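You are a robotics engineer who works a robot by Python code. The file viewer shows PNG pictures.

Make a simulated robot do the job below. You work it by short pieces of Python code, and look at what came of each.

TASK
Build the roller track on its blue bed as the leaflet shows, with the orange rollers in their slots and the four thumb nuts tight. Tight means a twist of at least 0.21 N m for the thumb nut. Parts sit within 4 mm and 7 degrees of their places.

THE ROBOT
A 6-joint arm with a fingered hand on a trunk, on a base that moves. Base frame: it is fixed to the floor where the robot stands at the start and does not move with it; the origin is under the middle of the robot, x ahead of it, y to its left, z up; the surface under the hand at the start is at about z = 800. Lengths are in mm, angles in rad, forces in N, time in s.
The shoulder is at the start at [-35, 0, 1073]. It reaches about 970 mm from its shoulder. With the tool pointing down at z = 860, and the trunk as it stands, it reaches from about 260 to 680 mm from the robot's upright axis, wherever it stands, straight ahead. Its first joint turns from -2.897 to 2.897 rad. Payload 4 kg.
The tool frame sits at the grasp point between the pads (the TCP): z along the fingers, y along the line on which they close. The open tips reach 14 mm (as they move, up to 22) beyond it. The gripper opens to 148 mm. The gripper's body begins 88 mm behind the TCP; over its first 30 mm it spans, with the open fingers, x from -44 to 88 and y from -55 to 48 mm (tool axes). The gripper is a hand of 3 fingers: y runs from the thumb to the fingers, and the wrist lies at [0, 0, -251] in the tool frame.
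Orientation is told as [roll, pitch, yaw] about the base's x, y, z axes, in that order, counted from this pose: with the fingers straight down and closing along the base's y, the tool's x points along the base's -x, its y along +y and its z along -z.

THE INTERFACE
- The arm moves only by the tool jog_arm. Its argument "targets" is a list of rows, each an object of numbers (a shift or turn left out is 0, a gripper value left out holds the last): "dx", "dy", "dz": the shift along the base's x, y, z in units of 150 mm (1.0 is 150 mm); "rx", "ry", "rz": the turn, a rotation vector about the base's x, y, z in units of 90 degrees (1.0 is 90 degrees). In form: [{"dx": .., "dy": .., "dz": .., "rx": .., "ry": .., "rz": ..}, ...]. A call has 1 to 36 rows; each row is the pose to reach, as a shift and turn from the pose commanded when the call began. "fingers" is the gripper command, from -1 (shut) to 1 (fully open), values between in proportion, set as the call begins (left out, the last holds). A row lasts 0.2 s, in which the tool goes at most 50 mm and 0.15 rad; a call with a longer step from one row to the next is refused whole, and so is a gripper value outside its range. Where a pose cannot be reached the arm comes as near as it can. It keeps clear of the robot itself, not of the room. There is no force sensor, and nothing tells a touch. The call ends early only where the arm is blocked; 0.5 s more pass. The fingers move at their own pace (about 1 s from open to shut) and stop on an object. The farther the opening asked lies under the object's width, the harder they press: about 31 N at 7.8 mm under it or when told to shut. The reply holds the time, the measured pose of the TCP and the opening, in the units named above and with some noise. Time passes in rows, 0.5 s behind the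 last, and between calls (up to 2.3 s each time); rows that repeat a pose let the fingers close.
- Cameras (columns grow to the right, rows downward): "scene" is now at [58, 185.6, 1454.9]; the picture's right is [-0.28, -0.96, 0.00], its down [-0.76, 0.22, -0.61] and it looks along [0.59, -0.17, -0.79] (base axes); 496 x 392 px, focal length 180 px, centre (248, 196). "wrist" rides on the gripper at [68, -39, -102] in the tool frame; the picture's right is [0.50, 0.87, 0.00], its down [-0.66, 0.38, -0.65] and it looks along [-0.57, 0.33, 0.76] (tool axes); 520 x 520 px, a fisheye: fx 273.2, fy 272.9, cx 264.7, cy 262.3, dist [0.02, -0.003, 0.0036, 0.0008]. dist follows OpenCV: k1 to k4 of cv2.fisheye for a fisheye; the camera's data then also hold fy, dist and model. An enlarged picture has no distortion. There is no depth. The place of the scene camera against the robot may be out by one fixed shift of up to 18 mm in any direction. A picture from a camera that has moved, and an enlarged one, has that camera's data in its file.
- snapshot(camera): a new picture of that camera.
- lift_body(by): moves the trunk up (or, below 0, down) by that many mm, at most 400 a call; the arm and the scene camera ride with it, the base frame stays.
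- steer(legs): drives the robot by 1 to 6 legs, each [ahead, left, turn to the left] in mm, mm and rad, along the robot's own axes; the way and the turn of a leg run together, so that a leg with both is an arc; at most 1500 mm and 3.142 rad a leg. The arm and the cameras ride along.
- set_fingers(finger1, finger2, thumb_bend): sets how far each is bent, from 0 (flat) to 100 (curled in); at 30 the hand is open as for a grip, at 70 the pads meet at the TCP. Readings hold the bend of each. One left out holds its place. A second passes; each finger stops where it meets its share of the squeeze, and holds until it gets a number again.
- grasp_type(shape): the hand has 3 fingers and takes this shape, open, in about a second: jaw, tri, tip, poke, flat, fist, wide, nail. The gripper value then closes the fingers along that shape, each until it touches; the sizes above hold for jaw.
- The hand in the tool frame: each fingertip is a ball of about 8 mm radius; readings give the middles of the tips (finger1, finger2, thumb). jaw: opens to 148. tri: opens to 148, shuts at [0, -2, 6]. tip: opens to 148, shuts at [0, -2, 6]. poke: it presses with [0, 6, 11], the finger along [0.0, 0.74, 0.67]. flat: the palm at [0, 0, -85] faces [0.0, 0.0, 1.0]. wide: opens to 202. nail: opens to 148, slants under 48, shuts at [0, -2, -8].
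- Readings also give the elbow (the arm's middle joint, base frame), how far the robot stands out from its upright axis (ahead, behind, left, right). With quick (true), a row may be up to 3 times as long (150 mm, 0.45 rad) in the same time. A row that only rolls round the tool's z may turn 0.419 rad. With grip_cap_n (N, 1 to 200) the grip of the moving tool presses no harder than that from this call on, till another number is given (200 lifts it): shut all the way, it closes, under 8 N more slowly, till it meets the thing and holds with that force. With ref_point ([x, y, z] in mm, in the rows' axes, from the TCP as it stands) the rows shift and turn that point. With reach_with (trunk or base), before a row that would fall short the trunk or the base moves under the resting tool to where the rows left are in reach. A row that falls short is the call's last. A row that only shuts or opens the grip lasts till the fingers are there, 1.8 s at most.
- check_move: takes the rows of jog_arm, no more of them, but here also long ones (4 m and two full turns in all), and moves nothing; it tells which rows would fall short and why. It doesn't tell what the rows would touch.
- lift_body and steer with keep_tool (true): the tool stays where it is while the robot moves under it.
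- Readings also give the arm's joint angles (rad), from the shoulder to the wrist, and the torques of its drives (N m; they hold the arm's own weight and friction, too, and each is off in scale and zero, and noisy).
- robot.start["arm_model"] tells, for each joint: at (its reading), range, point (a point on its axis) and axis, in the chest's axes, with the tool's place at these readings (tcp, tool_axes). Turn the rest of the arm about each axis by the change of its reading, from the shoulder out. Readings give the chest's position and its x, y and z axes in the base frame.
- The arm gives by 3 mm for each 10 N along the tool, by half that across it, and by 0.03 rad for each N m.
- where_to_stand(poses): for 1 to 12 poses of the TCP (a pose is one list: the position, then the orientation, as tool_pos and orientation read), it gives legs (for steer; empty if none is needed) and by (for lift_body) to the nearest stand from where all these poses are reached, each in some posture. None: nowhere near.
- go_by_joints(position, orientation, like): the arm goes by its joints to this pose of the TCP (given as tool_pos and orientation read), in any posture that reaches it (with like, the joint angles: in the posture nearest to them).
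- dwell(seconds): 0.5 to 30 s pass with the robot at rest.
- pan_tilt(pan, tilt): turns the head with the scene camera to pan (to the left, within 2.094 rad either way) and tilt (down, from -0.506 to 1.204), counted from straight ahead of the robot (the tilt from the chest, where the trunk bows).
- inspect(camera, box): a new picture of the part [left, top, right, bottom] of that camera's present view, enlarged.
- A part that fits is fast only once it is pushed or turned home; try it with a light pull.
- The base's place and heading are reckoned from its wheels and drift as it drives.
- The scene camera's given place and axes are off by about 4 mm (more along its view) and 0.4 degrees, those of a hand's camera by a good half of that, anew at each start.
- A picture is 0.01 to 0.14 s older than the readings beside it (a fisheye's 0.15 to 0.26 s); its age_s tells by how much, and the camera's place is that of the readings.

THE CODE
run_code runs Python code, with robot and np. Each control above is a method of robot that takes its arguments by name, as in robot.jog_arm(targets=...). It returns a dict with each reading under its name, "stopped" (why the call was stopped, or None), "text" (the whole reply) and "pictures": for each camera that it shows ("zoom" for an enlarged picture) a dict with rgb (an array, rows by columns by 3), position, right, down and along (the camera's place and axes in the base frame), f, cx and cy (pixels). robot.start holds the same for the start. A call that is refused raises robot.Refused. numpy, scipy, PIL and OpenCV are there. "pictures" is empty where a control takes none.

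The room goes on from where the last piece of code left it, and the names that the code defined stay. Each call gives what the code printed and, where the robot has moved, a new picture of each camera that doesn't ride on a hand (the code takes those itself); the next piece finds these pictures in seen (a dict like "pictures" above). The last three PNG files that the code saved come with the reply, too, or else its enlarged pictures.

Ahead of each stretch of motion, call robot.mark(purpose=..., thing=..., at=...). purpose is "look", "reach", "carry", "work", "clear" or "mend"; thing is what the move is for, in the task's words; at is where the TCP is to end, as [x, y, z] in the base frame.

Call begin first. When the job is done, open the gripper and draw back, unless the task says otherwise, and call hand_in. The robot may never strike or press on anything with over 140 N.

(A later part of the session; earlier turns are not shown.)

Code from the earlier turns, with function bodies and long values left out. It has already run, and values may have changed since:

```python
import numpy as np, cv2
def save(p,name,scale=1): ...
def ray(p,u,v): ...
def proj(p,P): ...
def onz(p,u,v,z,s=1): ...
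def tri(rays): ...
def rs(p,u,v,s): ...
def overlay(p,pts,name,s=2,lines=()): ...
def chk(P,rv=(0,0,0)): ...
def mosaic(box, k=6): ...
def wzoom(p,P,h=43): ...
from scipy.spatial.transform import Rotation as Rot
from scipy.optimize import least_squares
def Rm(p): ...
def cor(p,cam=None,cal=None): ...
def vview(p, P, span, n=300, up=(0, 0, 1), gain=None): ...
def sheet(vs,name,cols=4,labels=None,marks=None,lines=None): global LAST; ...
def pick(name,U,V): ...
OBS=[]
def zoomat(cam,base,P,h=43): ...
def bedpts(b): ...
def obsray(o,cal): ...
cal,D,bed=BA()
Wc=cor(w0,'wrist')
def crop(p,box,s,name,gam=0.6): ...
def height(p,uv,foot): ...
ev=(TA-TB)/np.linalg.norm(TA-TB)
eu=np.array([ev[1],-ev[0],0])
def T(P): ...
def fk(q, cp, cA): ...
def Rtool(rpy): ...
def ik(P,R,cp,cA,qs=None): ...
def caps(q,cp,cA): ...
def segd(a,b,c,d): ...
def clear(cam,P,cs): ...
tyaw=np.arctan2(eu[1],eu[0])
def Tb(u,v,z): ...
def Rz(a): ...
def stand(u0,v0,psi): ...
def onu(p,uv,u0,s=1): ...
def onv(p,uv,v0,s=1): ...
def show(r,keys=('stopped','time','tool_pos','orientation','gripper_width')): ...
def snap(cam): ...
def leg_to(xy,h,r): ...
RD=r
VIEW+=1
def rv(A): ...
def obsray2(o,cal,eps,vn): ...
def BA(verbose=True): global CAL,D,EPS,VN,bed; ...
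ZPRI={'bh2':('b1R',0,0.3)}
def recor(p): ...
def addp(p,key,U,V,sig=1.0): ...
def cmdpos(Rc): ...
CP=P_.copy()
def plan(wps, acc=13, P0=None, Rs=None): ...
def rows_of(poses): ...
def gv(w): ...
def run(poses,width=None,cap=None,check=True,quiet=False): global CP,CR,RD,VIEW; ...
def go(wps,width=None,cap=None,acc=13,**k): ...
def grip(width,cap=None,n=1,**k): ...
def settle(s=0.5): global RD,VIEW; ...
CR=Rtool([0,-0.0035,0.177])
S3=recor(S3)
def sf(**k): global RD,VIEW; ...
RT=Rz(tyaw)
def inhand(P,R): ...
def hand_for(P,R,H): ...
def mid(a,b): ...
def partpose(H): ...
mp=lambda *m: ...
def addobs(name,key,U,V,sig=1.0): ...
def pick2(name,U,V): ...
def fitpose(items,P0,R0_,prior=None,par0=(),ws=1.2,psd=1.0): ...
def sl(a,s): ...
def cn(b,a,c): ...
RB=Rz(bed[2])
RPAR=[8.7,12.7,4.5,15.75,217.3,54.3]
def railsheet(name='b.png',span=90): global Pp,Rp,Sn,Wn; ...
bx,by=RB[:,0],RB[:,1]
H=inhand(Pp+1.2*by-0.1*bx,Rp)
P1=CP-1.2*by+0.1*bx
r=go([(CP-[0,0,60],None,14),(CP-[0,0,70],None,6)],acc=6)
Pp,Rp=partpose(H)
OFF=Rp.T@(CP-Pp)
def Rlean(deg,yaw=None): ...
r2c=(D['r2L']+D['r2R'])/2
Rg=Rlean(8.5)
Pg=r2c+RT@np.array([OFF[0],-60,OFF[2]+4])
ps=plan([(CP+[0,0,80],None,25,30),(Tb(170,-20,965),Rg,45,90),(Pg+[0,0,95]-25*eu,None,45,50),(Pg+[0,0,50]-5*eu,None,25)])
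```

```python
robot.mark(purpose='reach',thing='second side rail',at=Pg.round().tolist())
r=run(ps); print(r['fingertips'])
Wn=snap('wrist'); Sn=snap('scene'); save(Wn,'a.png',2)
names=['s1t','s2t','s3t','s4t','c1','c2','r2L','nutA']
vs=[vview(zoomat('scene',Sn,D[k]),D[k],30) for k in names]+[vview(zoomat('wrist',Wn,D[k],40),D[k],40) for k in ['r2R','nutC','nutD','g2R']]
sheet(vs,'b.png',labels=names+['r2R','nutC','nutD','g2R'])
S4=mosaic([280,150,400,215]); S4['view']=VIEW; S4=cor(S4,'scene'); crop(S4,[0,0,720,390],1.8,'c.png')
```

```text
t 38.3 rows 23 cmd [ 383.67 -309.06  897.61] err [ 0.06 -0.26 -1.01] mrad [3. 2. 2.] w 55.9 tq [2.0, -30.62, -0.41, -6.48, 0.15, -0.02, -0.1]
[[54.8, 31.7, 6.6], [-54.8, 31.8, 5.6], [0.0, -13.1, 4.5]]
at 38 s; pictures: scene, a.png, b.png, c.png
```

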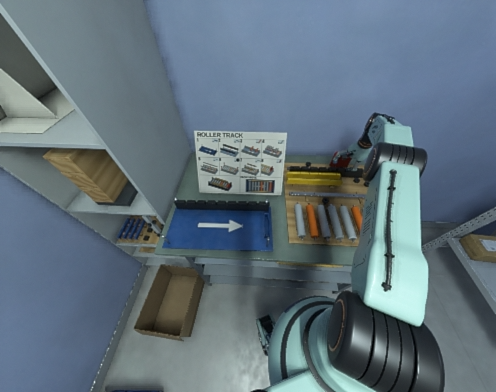

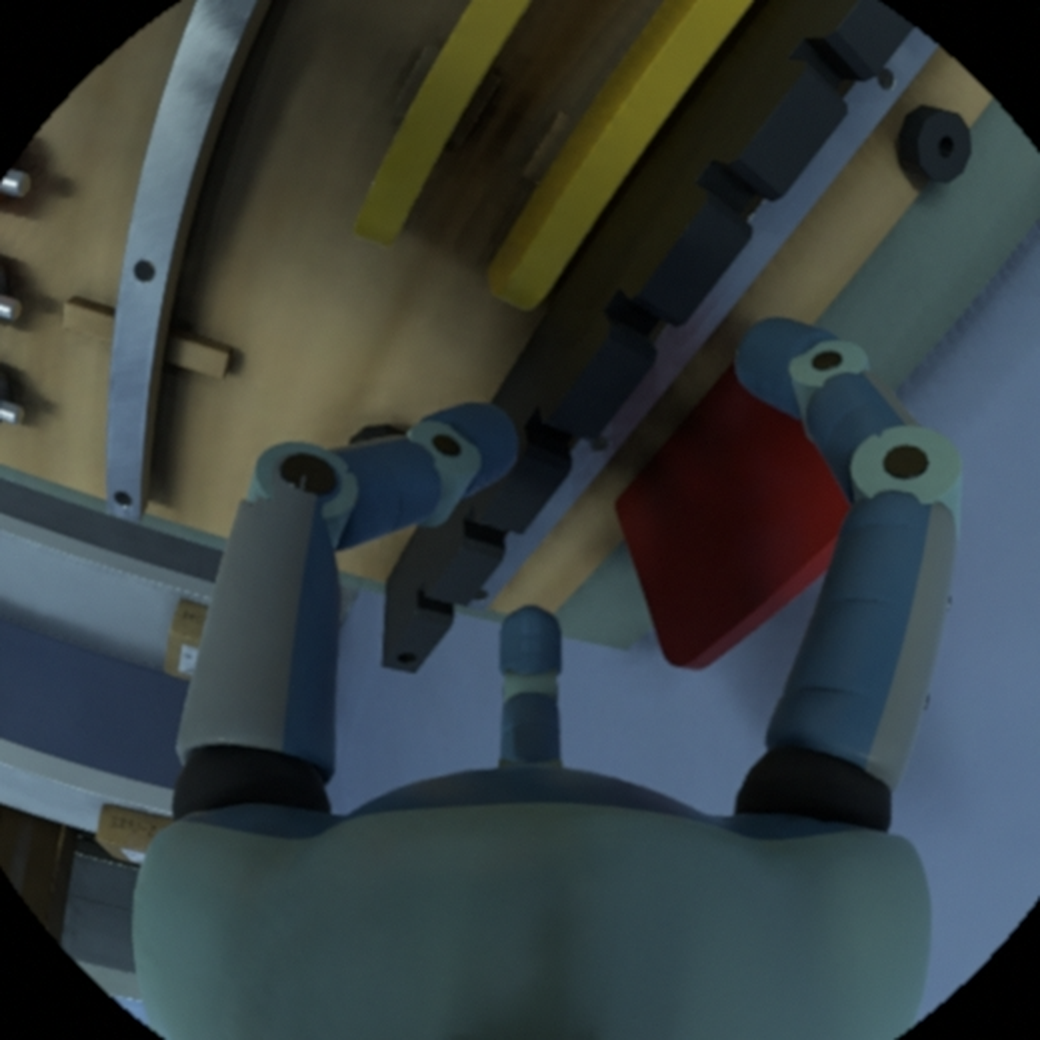

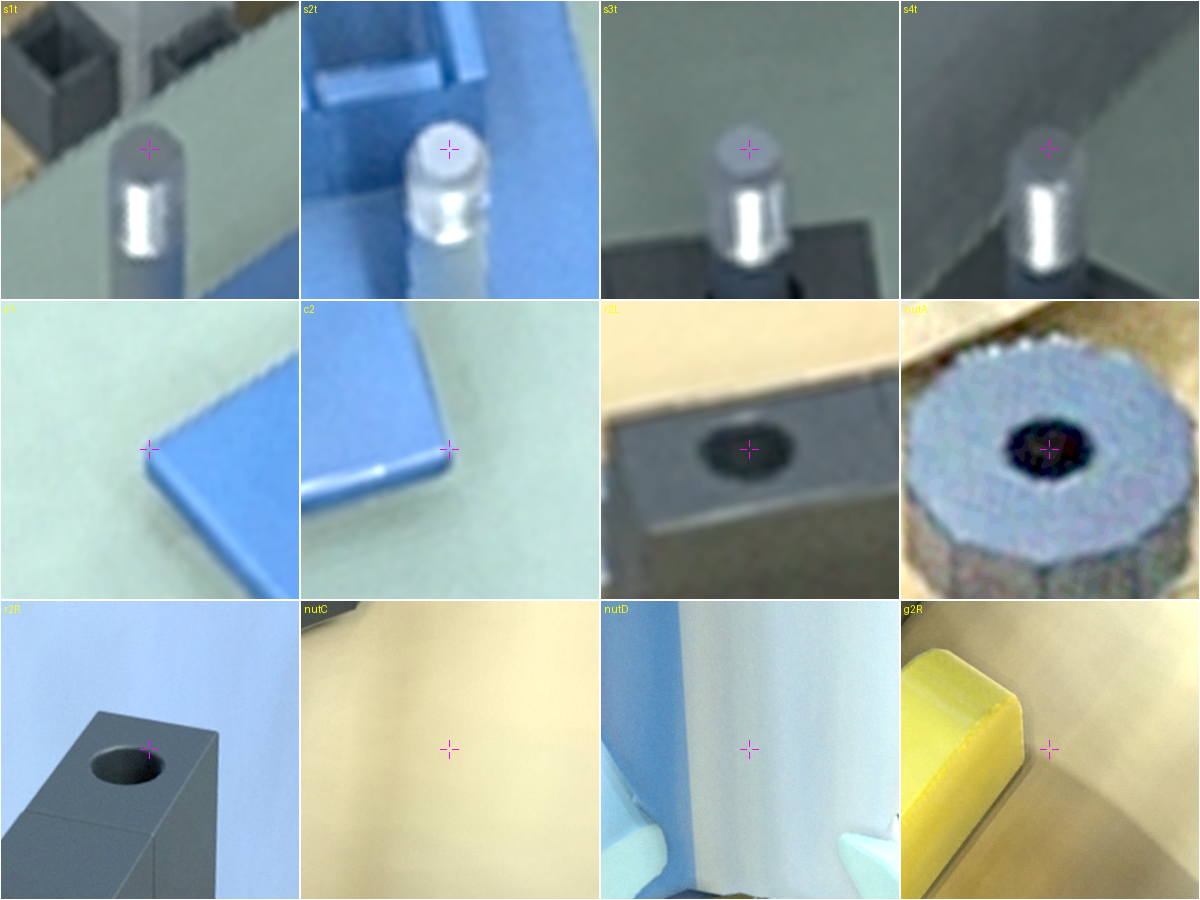

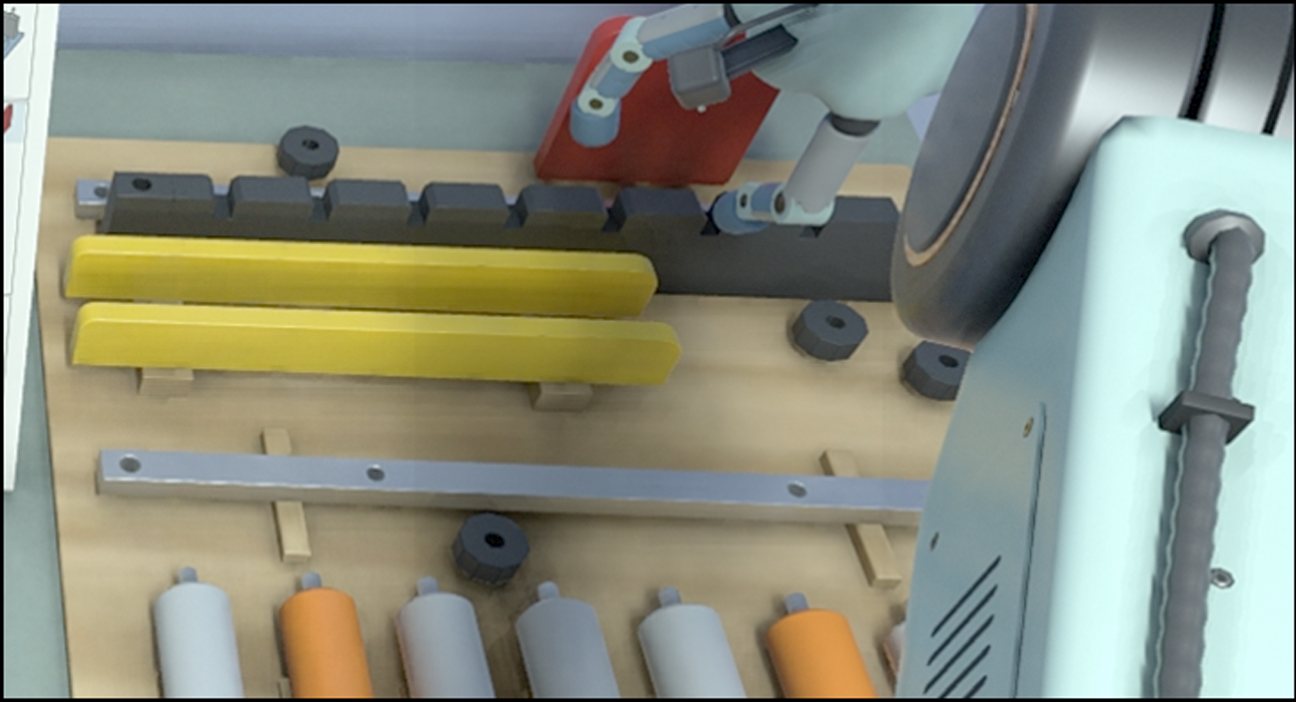

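```python
for o in OBS:
    if o['key']=='nutC': o['key']='nutC0'
ZPRI['nutC0']=ZPRI.pop('nutC'); D['nutC0']=D['nutC'].copy(); D['nutC']=Tb(363.1,-380.2,821.3)
go([(Pg+1.2*eu+[0,0,28],None,16,8),(Pg+1.2*eu,None,12)])
r=sf(finger1=55,finger2=55,thumb_bend=80); print(r['joint torques'])
Wn=snap('wrist'); Sn=snap('scene'); save(Wn,'a.png',2)
sheet([vview(zoomat('scene',Sn,D['r2L']),D['r2L'],50,400),vview(zoomat('wrist',Wn,D['r2R']),D['r2R'],50,400),vview(zoomat('wrist',Wn,CP,100),CP,100,400)],'b.png',cols=3)
```

```text
t 39.8 rows 5 cmd [ 389.87 -309.06  847.61] err [0.32 0.54 0.49] mrad [2. 0. 2.] w 55.9 tq [1.65, -31.33, -0.3, -6.62, 0.01, 0.01, 0.02]
t 41.4 None [[38.9, 28.0, 5.5], [-38.8, 28.4, 6.2], [0.4, 0.2, 1.0]] [48.0, 49.0, 74.0] 33.3
[1.67, -33.52, 0.18, -7.21, 0.04, -0.19, 0.05]
at 41 s; pictures: scene, a.png, b.png
```

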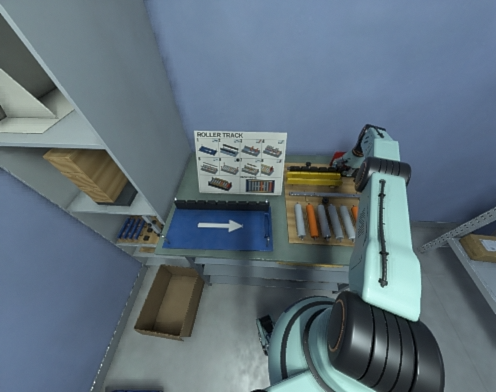

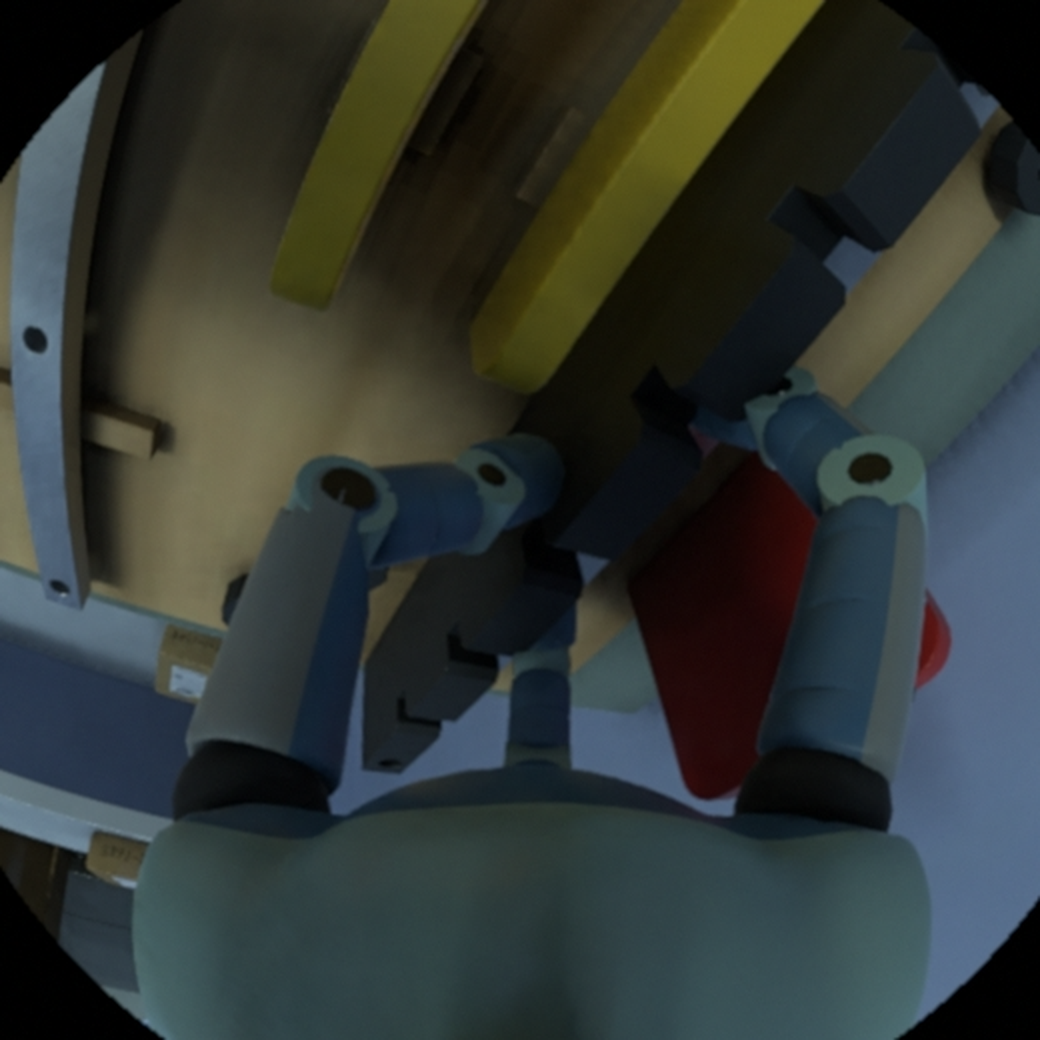

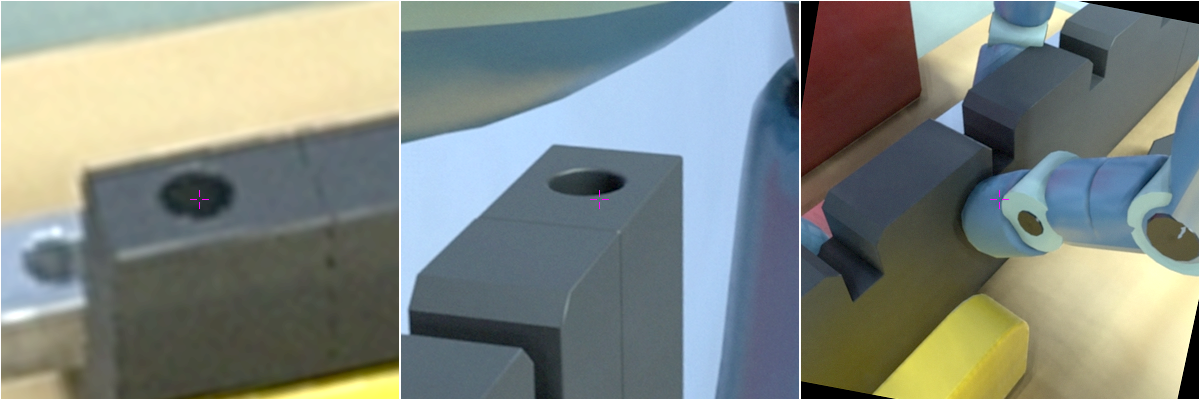

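```python
H=inhand(r2c+[0.8,0,0.5],RT)
robot.mark(purpose='carry',thing='second side rail',at=(mid(1,2)-60*by-15*bx+[0,0,-36]).round().tolist())
r=go([(CP+[0,0,58]-3*eu,None,16)],acc=7); print(r['fingertips'])
railsheet(span=110)
```

```text
t 43.5 rows 7 cmd [ 386.87 -309.06  905.61] err [ 0.79 -1.31 -0.21] mrad [-4.  1.  2.] w 33.3 tq [2.24, -34.28, -0.7, -7.57, 0.44, -0.06, -0.05]
[[38.9, 28.0, 5.5], [-38.8, 28.4, 6.2], [0.4, 0.2, 1.0]]
at 43 s; pictures: scene, b.png
```

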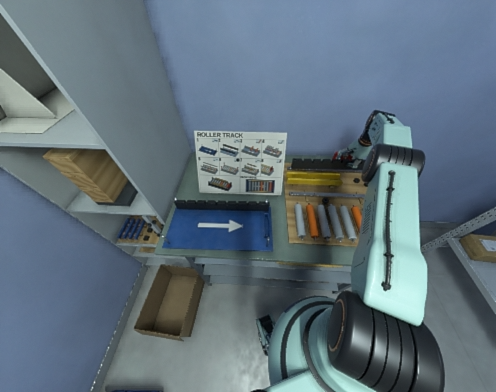

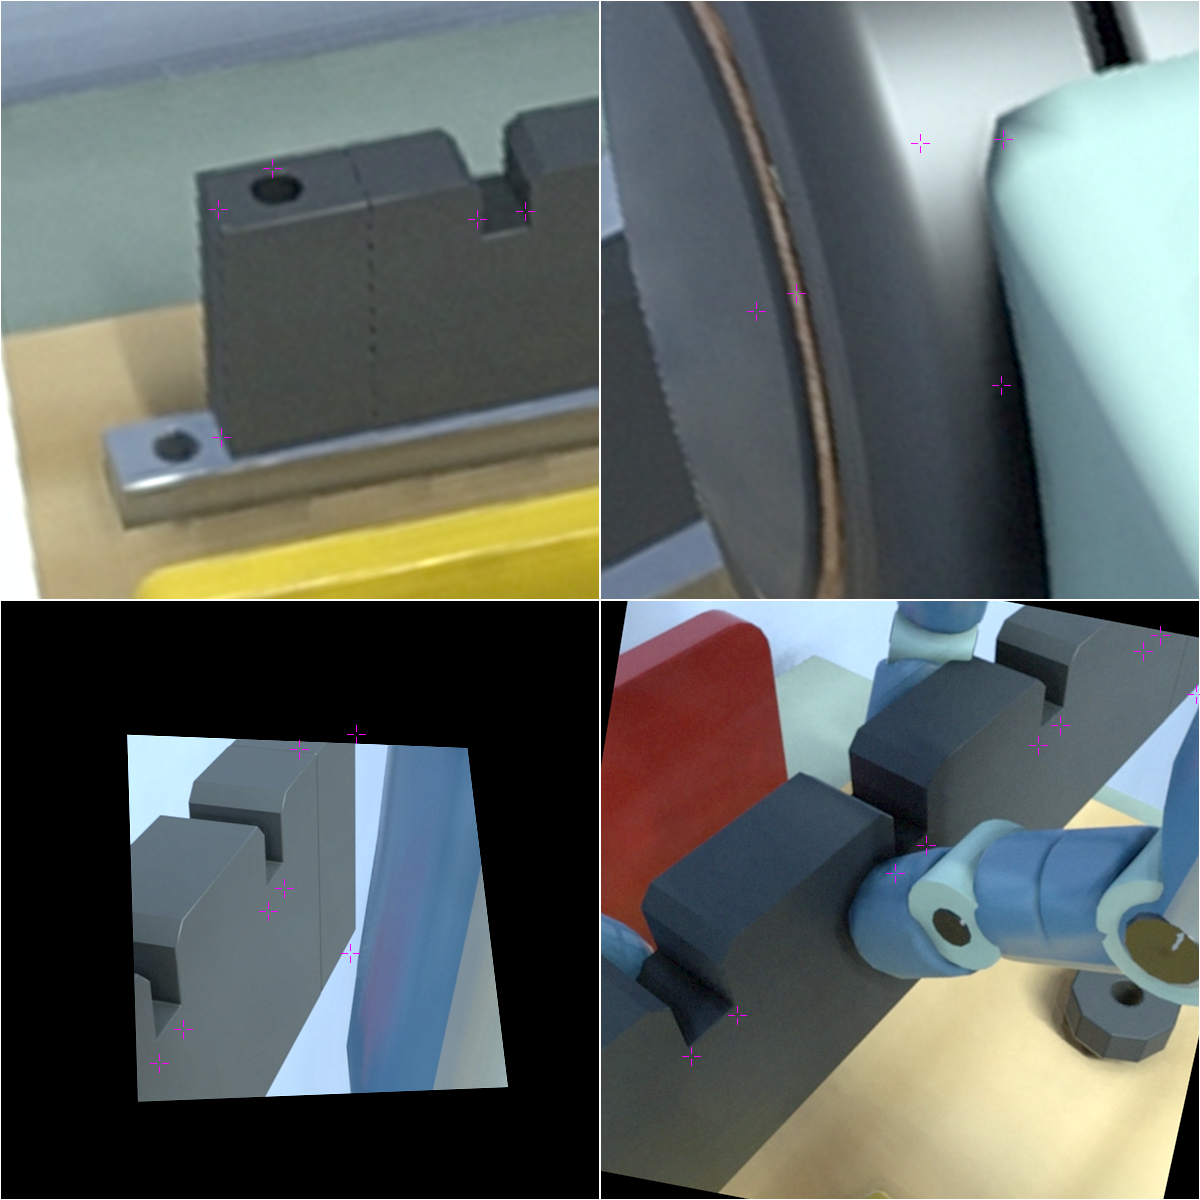

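```python
n='b.png'
it=[(n,276,188,(0,205,0)),(n,222,232,cn(-1,1,0)),(n,233,458,cn(-1,1,1)),(n,198,172,cn(1,1,0)),(n,483,238,sl(164.5,1)),(n,530,231,sl(164.5,-1)),
(n,355,929,cn(-1,-1,1)),(n,282,861,sl(-164.5,-1)),(n,266,884,sl(-164.5,1)),(n,180,1003,sl(-117.5,-1)),(n,156,1039,sl(-117.5,1)),(n,690,1048,sl(-23.5,1)),(n,736,1005,sl(-23.5,-1)),(n,1041,726,sl(-117.5,1)),(n,1063,706,sl(-117.5,-1)),(n,801,773,lambda p:(p[0],-47-p[3],0))]
Pp,Rp=fitpose(it,Pp,Rp,par0=RPAR,psd=0.3); H=inhand(Pp,Rp)
Pt,Rt_=hand_for(mid(1,2)+[0,0,54.3+16],RB,H); print(T(Pt))
cp=np.array(RD['chest position']); cA=np.array(RD['chest axes'])
q,e=ik(Pt,Rt_,cp,cA,np.array([0,.3,0,1.7,0,1.2,.7])); cs=caps(q,cp,cA); print(q,[round(clear(Sn['position'],D['s%dt'%i]+[0,0,dz],cs)) for i in (1,2) for dz in (0,70)])
r=go([(Tb(215,-309,955),None,30,70),(Pt+[0,0,18]-150*ev+10*eu,Rt_,38,90),(Pt+[0,0,12],None,30,10),(Pt,None,10)],acc=9); print(r['fingertips'])
settle()
railsheet(span=120)
```

```text
pose [ 400.52 -249.27  916.49] turn vs bed mrad [-21.  20. -27.] wrist shift [-1.02 -0.07 -1.32] par [  8.76  12.76   4.47  15.76 217.22  54.28] sd [1.11 0.6  0.98] [4. 8. 3.]
res [0.2, 0.2, 0.4, 0.1, 0.2, 0.6, 0.4, 0.1, 0.1, 0.2, 0.1, 0.2, 0.0, 0.3, 0.2, 0.2]
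[-39.51 237.   942.36]
[-0.54  0.3   0.    2.27 -0.46  0.39  1.28] [78, 80, 33, 29]
t 49.8 rows 27 cmd [-39.51 237.   942.36] err [-1.66 -1.03 -0.56] mrad [ 1. -5. -2.] w 32.1 tq [-0.95, -17.35, -0.16, -5.18, -0.05, -0.27, 0.03]
[[37.6, 28.0, 6.6], [-38.2, 27.8, 5.8], [-0.4, 1.1, 0.3]]
settled err [-1.56 -1.02 -0.46] mrad [ 1. -5. -2.] w 32.1 tq [-1.42, -17.33, -0.24, -4.76, 0.01, -0.2, 0.04]
at 50 s; pictures: scene, b.png
```

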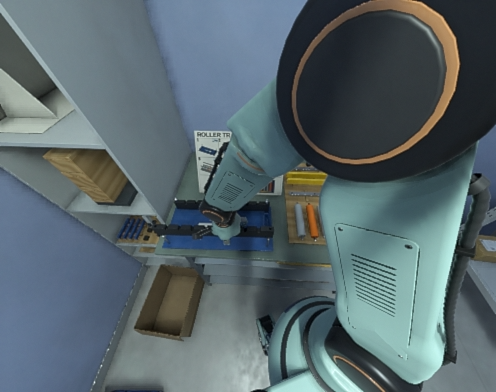

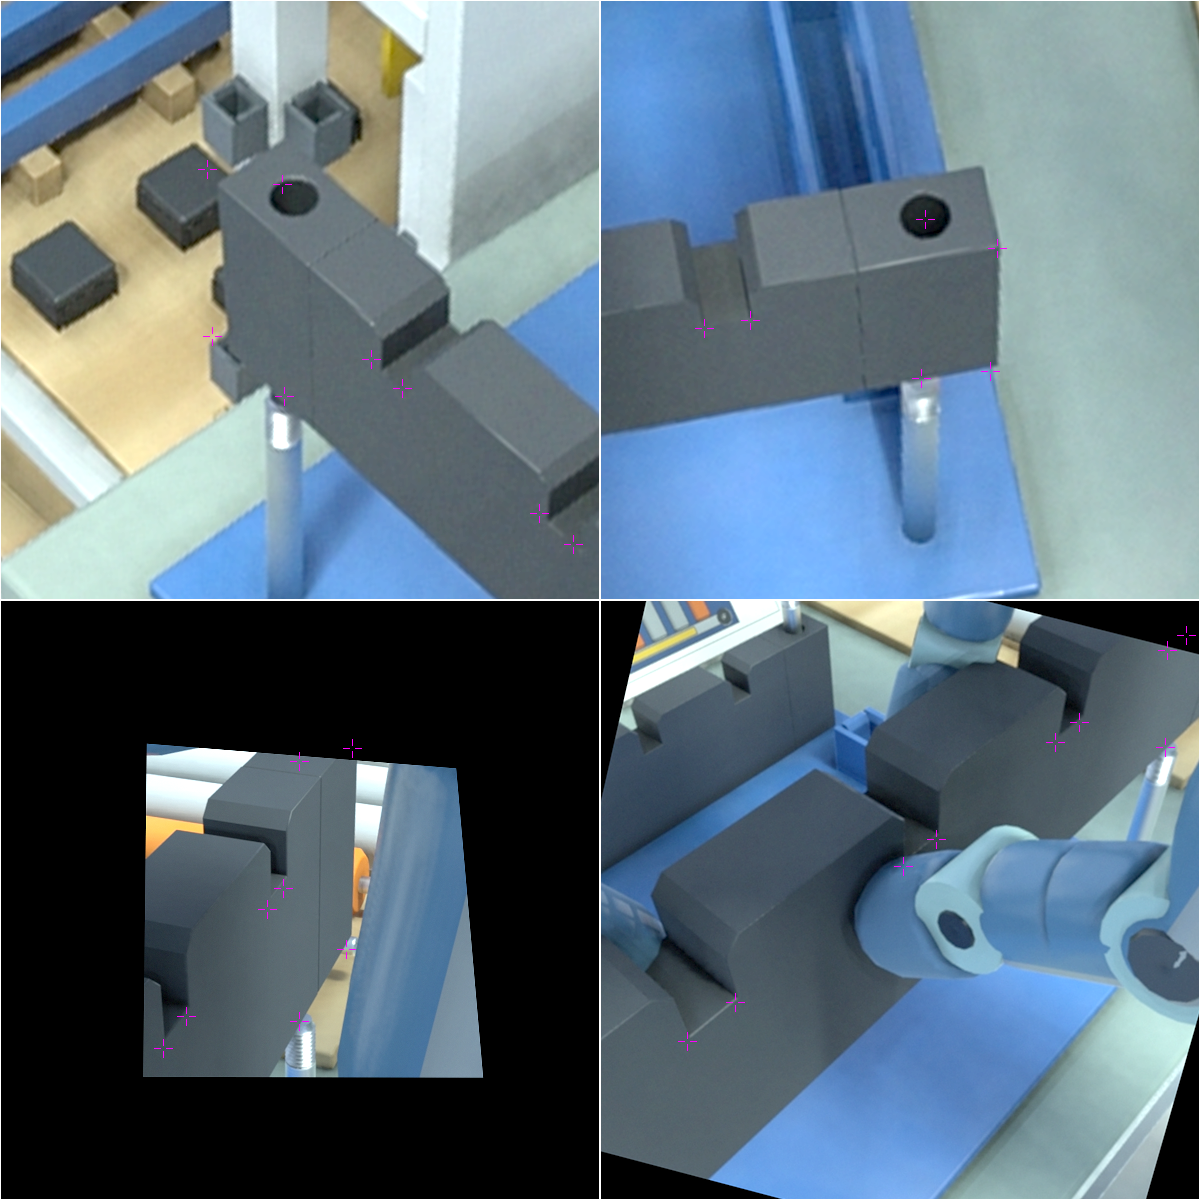

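```python
it=[(n,294,196,(0,205,0)),(n,219,180,cn(-1,1,0)),(n,382,371,sl(164.5,1)),(n,549,519,sl(117.5,1)),
(n,925,216,(0,-205,0)),(n,999,244,cn(-1,-1,0)),(n,997,366,cn(-1,-1,1)),(n,984,167,cn(1,-1,0)),(n,752,316,sl(-164.5,-1)),
(n,287,874,sl(-164.5,-1)),(n,271,897,sl(-164.5,1)),(n,187,1006,sl(-117.5,-1)),(n,163,1041,sl(-117.5,1)),(n,690,1038,sl(-23.5,1)),(n,736,997,sl(-23.5,-1)),(n,938,833,sl(-70.5,-1)),(n,1061,735,sl(-117.5,1)),(n,1083,711,sl(-117.5,-1)),(n,816,769,lambda p:(p[0],-47-p[3],0))]
Pp,Rp=fitpose(it,Pp,Rp,par0=RPAR,psd=0.3,ws=0.7); H=inhand(Pp,Rp)
for s,a in((1,205),(2,-205)): print(s,RB.T@(Pp+Rp@[0,a,-54.3]-D['s%dt'%s]))
Pt,Rt_=hand_for(mid(1,2)+[0,0,54.3+3],RB,H)
r=go([(Pt+[0,0,5],Rt_,7,4),(Pt,None,4)],acc=6); settle()
railsheet()
```

```text
pose [-26.83 296.81 953.65] turn vs bed mrad [-22.  -7.  -9.] wrist shift [ 0.06  0.48 -0.32] par [  8.54  12.8    4.55  15.82 217.48  54.33] sd [0.26 0.19 0.43] [3. 8. 1.]
res [0.1, 0.2, 0.4, 0.3, 0.3, 0.1, 0.2, 0.4, 0.2, 0.2, 0.2, 0.3, 0.6, 0.3, 0.1, 0.0, 0.6, 0.7, 0.2]
1 [ 3.1  -1.1  10.35]
2 [-0.69 -1.49 19.39]
t 51.4 rows 4 cmd [-39.88 237.22 929.29] err [-0.73  0.26  0.81] mrad [-2. -3. -3.] w 32.1 tq [-1.12, -17.57, -0.1, -4.99, -0.15, -0.27, 0.08]
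settled err [-0.83  0.25  0.91] mrad [-2. -3. -3.] w 32.1 tq [-1.21, -17.95, 0.04, -5.43, -0.05, -0.24, -0.01]
at 52 s; pictures: scene, b.png
```

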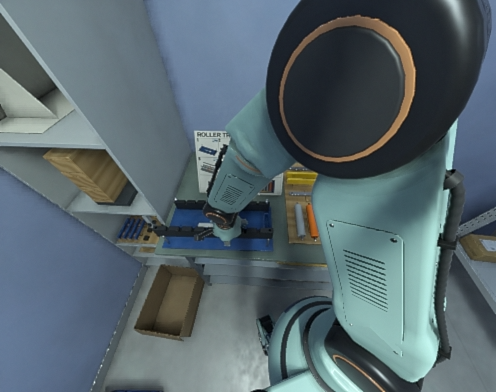

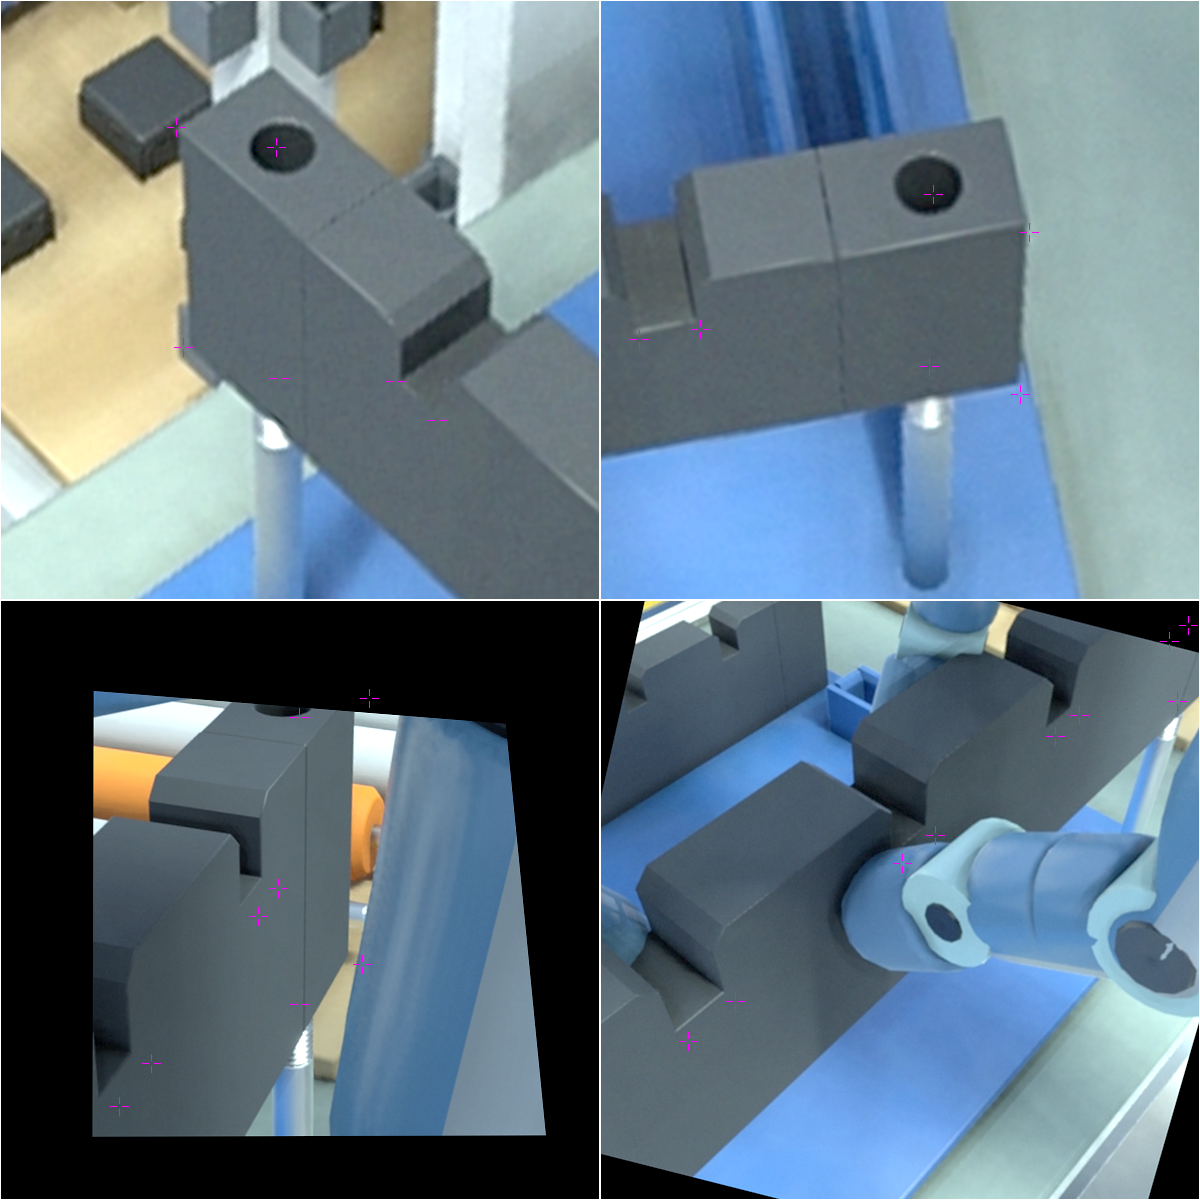

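```python
def fitpose(items,P0,R0_,prior=None,par0=(),ws=1.2,psd=1.0,world=(),axes=()):
    rs_=[pick2(n,U,V) for n,U,V,m in items]; isw=[v['src']['cam']=='wrist' for v,o,d in rs_]; par0=np.array(par0,float)
    rw=[(pick2(n,U,V),np.array(P)) for n,U,V,P in world]; ra=[(pick2(n,U,V),np.array(P)) for n,U,V,P in axes]; i0=12
    def wr(x,v,o,d): return (o+x[6:9],d+np.cross(x[9:12],d)) if v['src']['cam']=='wrist' else (o,d)
    def pts(x): 
        R=Rot.from_rotvec(x[3:6]).as_matrix()@R0_; return P0+x[:3],R,[P0+x[:3]+R@np.array(m(x[i0:]) if callable(m) else m,float) for n,U,V,m in items]
    def errs(x):
        P,R,Q=pts(x); e=[]
        for q,r_ in list(zip(Q,rs_))+[(b,a) for a,b in rw]: o,d=wr(x,*r_); e.append(np.cross(q-o,d))
        for r_,q in ra: o,d=wr(x,*r_); nn=np.cross(d,[0,0,1.]); e.append(np.array([(q-o)@nn/np.linalg.norm(nn)]))
        return P,R,e
    def res(x):
        P,R,e=errs(x); r=[k/0.3 for k in e]+[x[6:9]/ws,x[9:12]/(ws*0.0018),x[:3]/50,x[3:6]/0.5,(x[i0:]-par0)/psd]
        if prior: r.append(np.atleast_1d(prior(P,R)))
        return np.concatenate(r)
    s=least_squares(res,np.r_[np.zeros(i0),par0],loss='soft_l1',f_scale=2,x_scale='jac'); P,R,e=errs(s.x); sd=np.sqrt(np.diag(np.linalg.inv(s.jac.T@s.jac)))
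    print('pose',T(P),'turn vs bed mrad',(rv(Rz(bed[2]).T@R)*1000).round(0),'wrist shift',s.x[6:9],(s.x[9:12]*1000).round(1),'par',s.x[i0:],'sd',sd[:3],(sd[3:6]*1000).round(0)); print('res',[round(float(np.linalg.norm(k)),1) for k in e])
    return P,R
it=[(n,283,146,(0,205,0)),(n,182,127,cn(-1,1,0)),(n,274,69,cn(1,1,0)),(n,401,378,sl(164.5,1)),(n,189,343,cn(-1,1,1)),
(n,928,184,(0,-205,0)),(n,1026,222,cn(-1,-1,0)),(n,1018,383,cn(-1,-1,1)),(n,1002,118,cn(1,-1,0)),(n,695,319,sl(-164.5,-1)),
(n,261,876,sl(-164.5,-1)),(n,241,906,sl(-164.5,1)),(n,348,953,cn(-1,-1,1)),(n,129,1052,sl(-117.5,-1)),(n,99,1098,sl(-117.5,1)),(n,679,1031,sl(-23.5,1)),(n,724,991,sl(-23.5,-1)),(n,926,826,sl(-70.5,-1)),(n,1049,729,sl(-117.5,1)),(n,1070,705,sl(-117.5,-1)),(n,803,761,lambda p:(p[0],-47-p[3],0))]
Pp,Rp=fitpose(it,Pp,Rp,par0=RPAR,psd=0.3,axes=[(n,293,1110,D['s2t'])]); H=inhand(Pp,Rp)
for s,a in((1,205),(2,-205)): print(s,RB.T@(Pp+Rp@[0,a,-54.3]-D['s%dt'%s]))
```

```text
pose [-26.27 297.36 941.56] turn vs bed mrad [-5. -4. -0.] wrist shift [-0.68  0.57 -0.6 ] [ 1.   0.8 -2.1] par [  8.69  12.72   4.5   15.88 217.38  54.1 ] sd [0.23 0.18 0.41] [2. 5. 1.]
res [0.1, 0.1, 0.5, 0.2, 0.4, 0.1, 0.1, 0.1, 0.1, 0.2, 0.2, 0.1, 0.1, 0.3, 0.3, 0.2, 0.2, 0.1, 0.8, 0.3, 0.2, 0.1]
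1 [1.63 0.42 1.76]
2 [ 1.6  -0.07  3.78]
at 52 s; pictures: none, as the robot has not moved
```

```python
Pt,Rt_=hand_for(mid(1,2)+[0,0,54.3+2]-0.1*bx,RB,H)
r=go([(Pt,Rt_,2,0.5),(Pt-[0,0,14],None,4)],acc=5); print(r['fingertips'])
railsheet()
```

```text
t 53.4 rows 6 cmd [-41.42 236.8  914.28] err [-0.4   0.07  0.22] mrad [-3.  4. -1.] w 32.1 tq [-0.65, -18.08, 0.22, -4.56, 0.02, -0.23, -0.02]
[[37.6, 28.0, 6.6], [-38.2, 27.8, 5.8], [-0.4, 1.1, 0.3]]
at 53 s; pictures: scene, b.png
```

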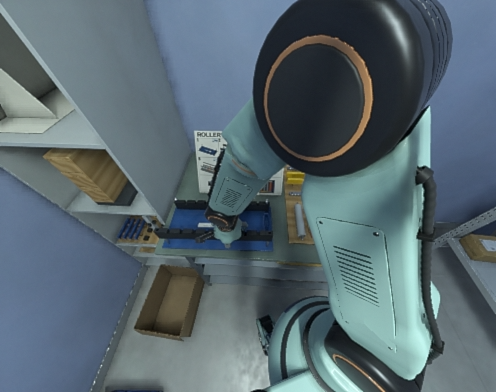

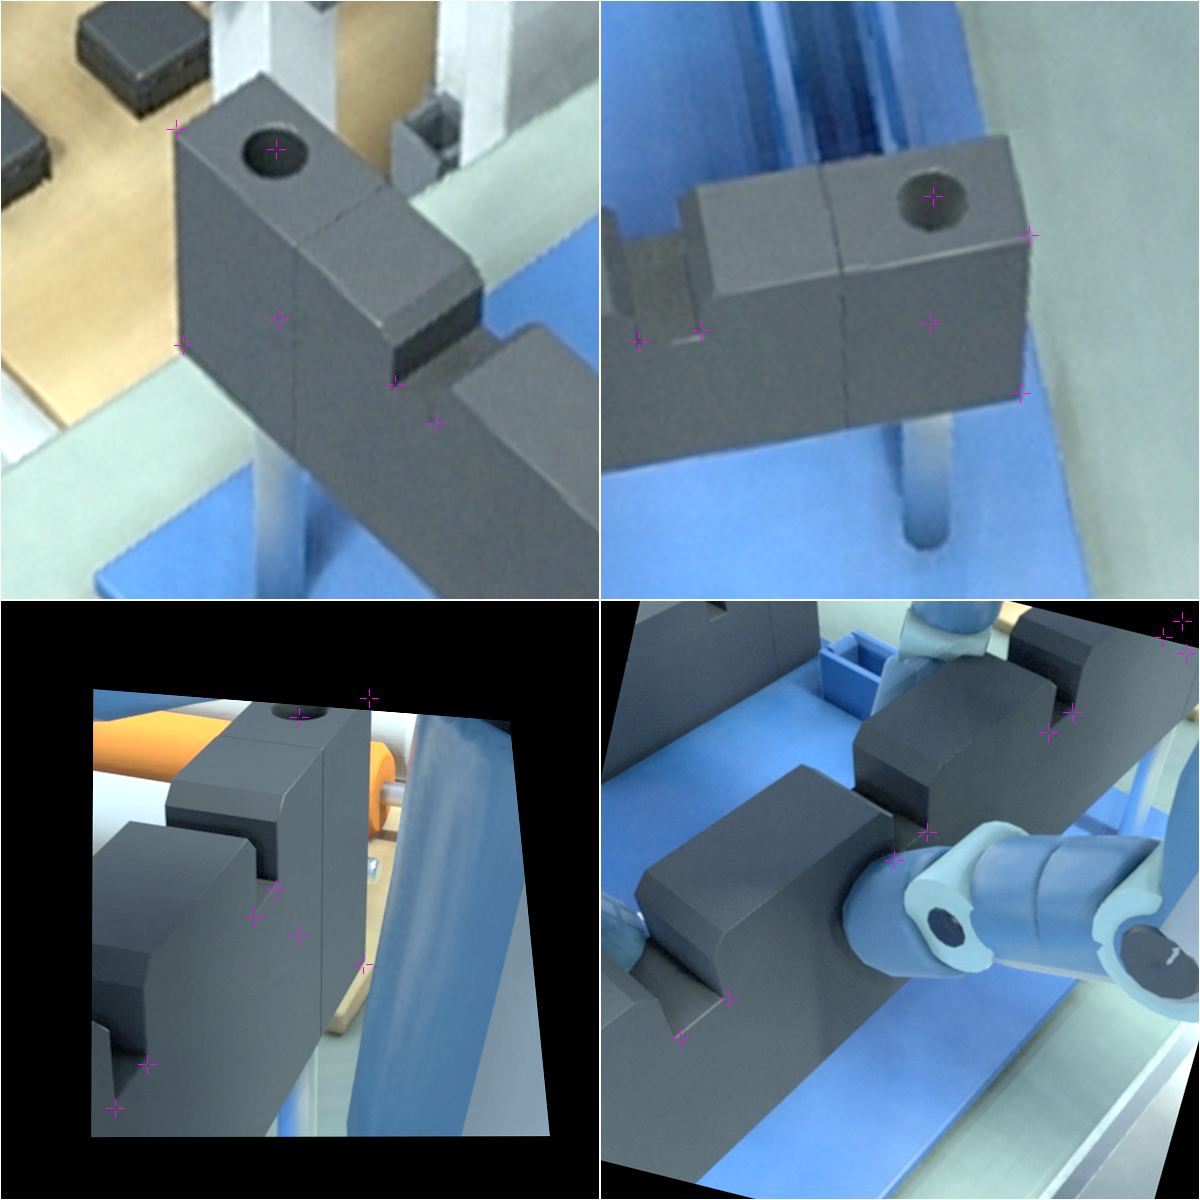

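```python
r=go([(CP-[0,0,59],None,14),(CP-[0,0,68.5],None,6)],acc=6); print(r['fingertips'])
railsheet()
S3=recor(S3); Cr=crop(S3,[850,470,1430,750],2.4,'a.png')
```

```text
t 55.4 rows 9 cmd [-41.42 236.8  845.78] err [-0.38 -0.63  1.12] mrad [ 2.  2. -2.] w 32.2 tq [-1.51, -17.61, -0.34, -2.55, 0.07, -0.01, -0.01]
[[37.6, 28.0, 6.6], [-38.2, 27.8, 5.8], [-0.4, 1.1, 0.3]]
at 55 s; pictures: scene, b.png, a.png
```

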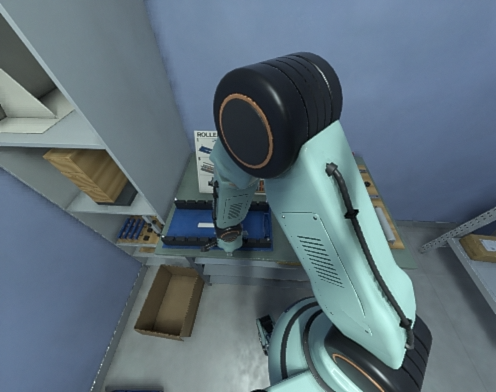

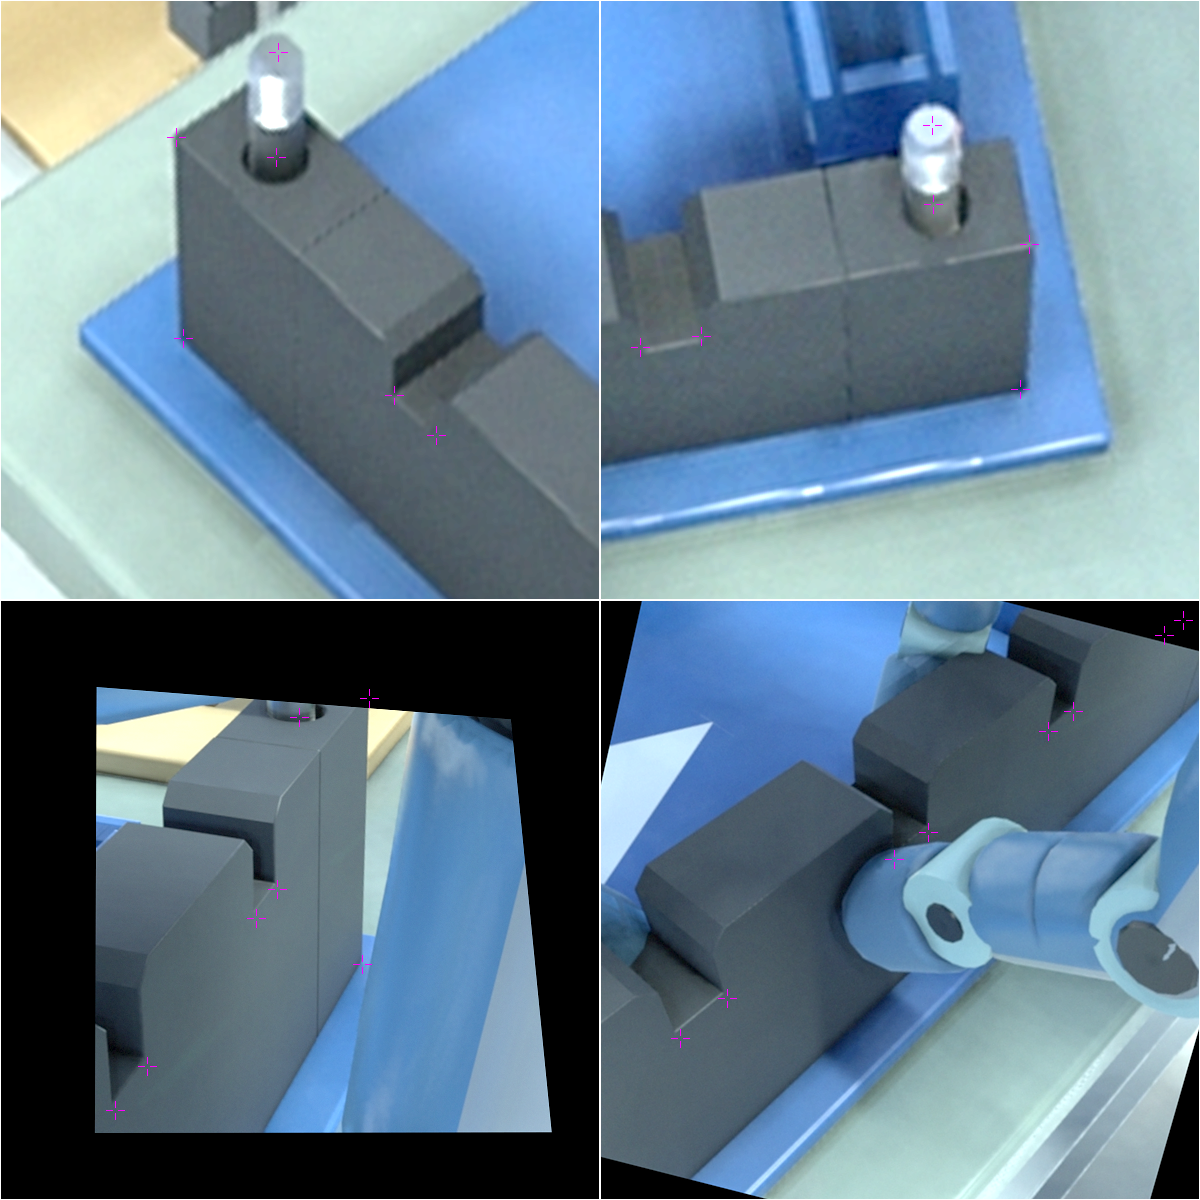

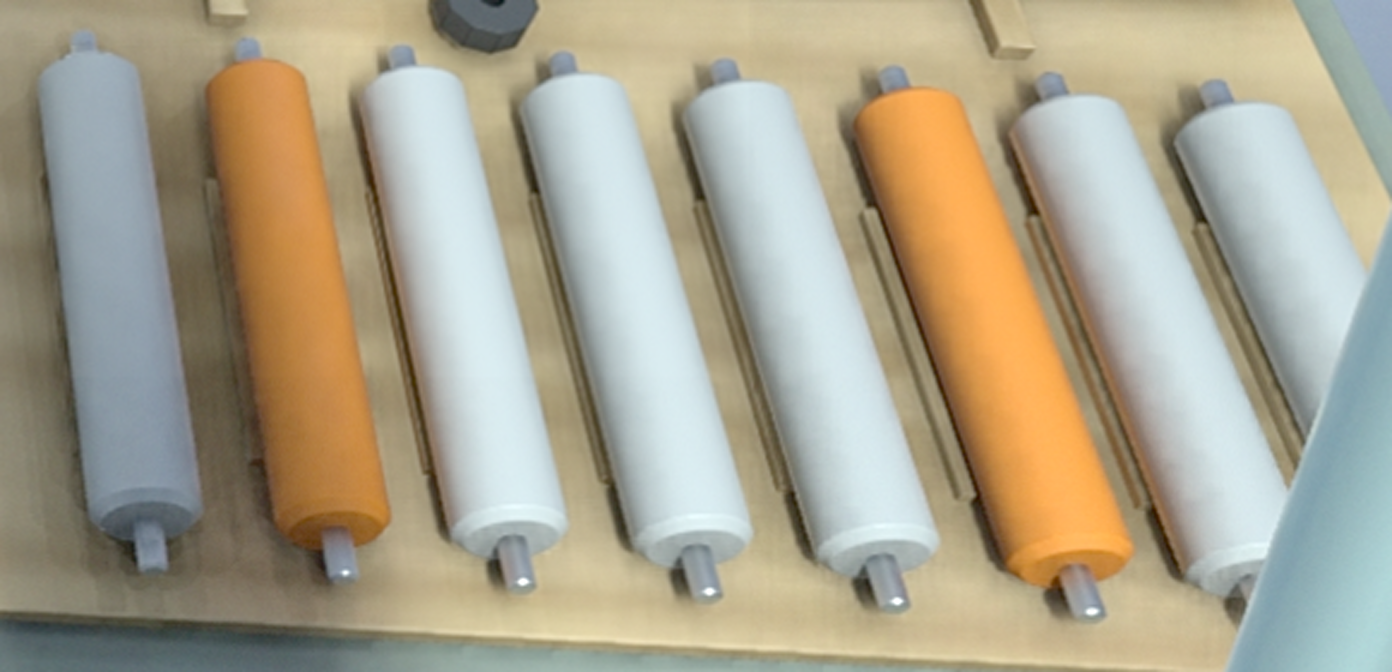

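```python
zr=817.4
near=[(152,565),(344,576),(522,584),(708,594),(895,604),(1090,611)]; far=[(83,39),(246,46),(400,53),(561,60),(723,67),(891,74),(1048,80),(1213,87)]; bn=[(148,523),(338,534),(513,543),(698,552),(882,561),(1076,569)]
for i in range(8): print(i+1,T(onz(Cr,*far[i],zr))[:2],T(onz(Cr,*near[i],zr))[:2] if i<6 else '',T(onz(Cr,*bn[i],zr))[:2] if i<6 else '')
ROL={i+1:T(onz(Cr,*far[i],zr))[1] for i in range(8)}
RROL=Rtool([0,0,tyaw])
robot.mark(purpose='clear',thing='second side rail',at=(CP+[0,0,80]).round().tolist())
sf(finger1=40,finger2=40,thumb_bend=64)
Pg=Tb(102,ROL[2]+8.2,zr+12)
robot.mark(purpose='reach',thing='first orange roller',at=Pg.round().tolist())
r=go([(CP+[0,0,78],None,25,30),(Tb(40,60,935),Rtool([0,0,tyaw-0.75]),45,80)]+[(Pg+[0,0,90],RROL,45,40),(Pg+[0,0,55],None,25)]) if False else None
ps=plan([(CP+[0,0,80],None,25,25),(Pg+[0,0,105],RROL,45,50),(Pg+[0,0,55],None,25)])
k=[i for i,(P,R) in enumerate(ps) if P[2]>CP[2]+32][0]; print(len(ps),k)
```

```text
1 [196.28 -52.81] [  9.27 -52.61] [ 22.38 -53.06]
2 [ 196.32 -106.31] [   8.99 -107.08] [  22.01 -107.53]
3 [ 196.2  -156.55] [   9.4  -157.37] [  22.03 -157.44]
4 [ 196.21 -208.8 ] [   9.33 -209.51] [  22.22 -209.91]
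5 [ 196.23 -261.1 ] [   9.28 -261.6 ] [  22.39 -261.78]
6 [ 196.36 -315.07] [  10.27 -315.91] [  23.03 -316.3 ]
7 [ 196.69 -365.3 ]  
8 [ 196.77 -417.73]  
t 56.5 None [[56.2, 33.6, 6.0], [-55.1, 32.8, 5.5], [-0.3, -20.7, 5.7]] [40.0, 40.0, 63.0] 61.3
19 2
at 57 s; pictures: scene
```

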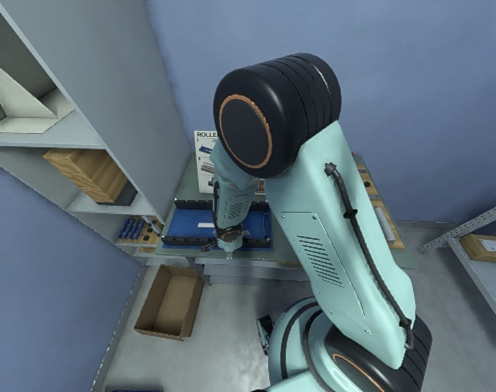

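```python
ti=np.radians(40.9); az=np.radians(150)
Ma=np.array([np.sin(ti)*np.cos(az),np.sin(ti)*np.sin(az),np.cos(ti)]); Mr=np.array([0.5,np.sqrt(.75),0]); MR=np.array([Mr,np.cross(Ma,Mr),Ma]).T; MP=np.array([68,-39.3,-102.])
def wcmd(p):
    R=CR@MR; q=cor(dict(p,position=CP+CR@MP,right=R[:,0],down=R[:,1],along=R[:,2]),'wrist'); q['view']=-1; return q
def wv(P,span,n=400,h=None,up=(0,0,1)):
    # enlarged wrist view in command coordinates
    P=np.array(P,float); h=h or int(np.clip(0.78*span/np.linalg.norm(P-Wc['position'])*273,43,130))
    return vview(wcmd(zoomat('wrist',Wc,P,h)),P,span,n,up=up)
def sv(P,span,n=400): return vview(zoomat('scene',Sn,P,int(np.clip(0.8*span/np.linalg.norm(np.array(P)-Sn['position'])*180*1.3,41,150))),P,span,n)
def look():
    global Wn,Sn,Wc
    Wn=snap('wrist'); Sn=snap('scene'); Wc=wcmd(Wn)
r=run(ps); settle(); look(); save(Wn,'a.png',1.5)
def rolmarks(c,R=RT): return [c+R@np.array([a,0,0.]) for a in(-94,-79,79,94)]
def rollines(c,cam,R=RT,L=77):
    a=R[:,0]; s=np.cross(a,c-cam); s/=np.linalg.norm(s); return [[c+15*k*s+a*t for t in np.linspace(-L,L,9)] for k in(1,-1)]
c=Tb(102,ROL[2]-0.4,zr)
vs=[wv(c-86*eu,60,400,up=eu),wv(c+86*eu,60,400,up=eu),wv(c,150,400,up=eu)]
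sheet(vs,'b.png',cols=3,marks=[rolmarks(c)]*3,lines=[rollines(c,Wc['position'])]*3)
print('reported minus command cam',RT.T@(Wn['position']-Wc['position']),RT.T@rv(Rm(Wn)@Rm(Wc).T)*1000)
```

```text
t 60.6 rows 19 cmd [102.   -98.11 884.4 ] err [-1.15 -0.5   0.5 ] mrad [ 1.  4. -3.] w 60.4 tq [-0.13, -19.05, -0.19, -3.91, -0.06, 0.05, 0.0]
settled err [-1.27 -0.42  0.9 ] mrad [ 1.  4. -3.] w 60.4 tq [0.48, -19.57, 0.08, -3.52, 0.04, 0.08, 0.04]
reported minus command cam [-1.44 -0.34  0.3 ] [-2.08  3.47 -3.63]
at 61 s; pictures: scene, a.png, b.png
```

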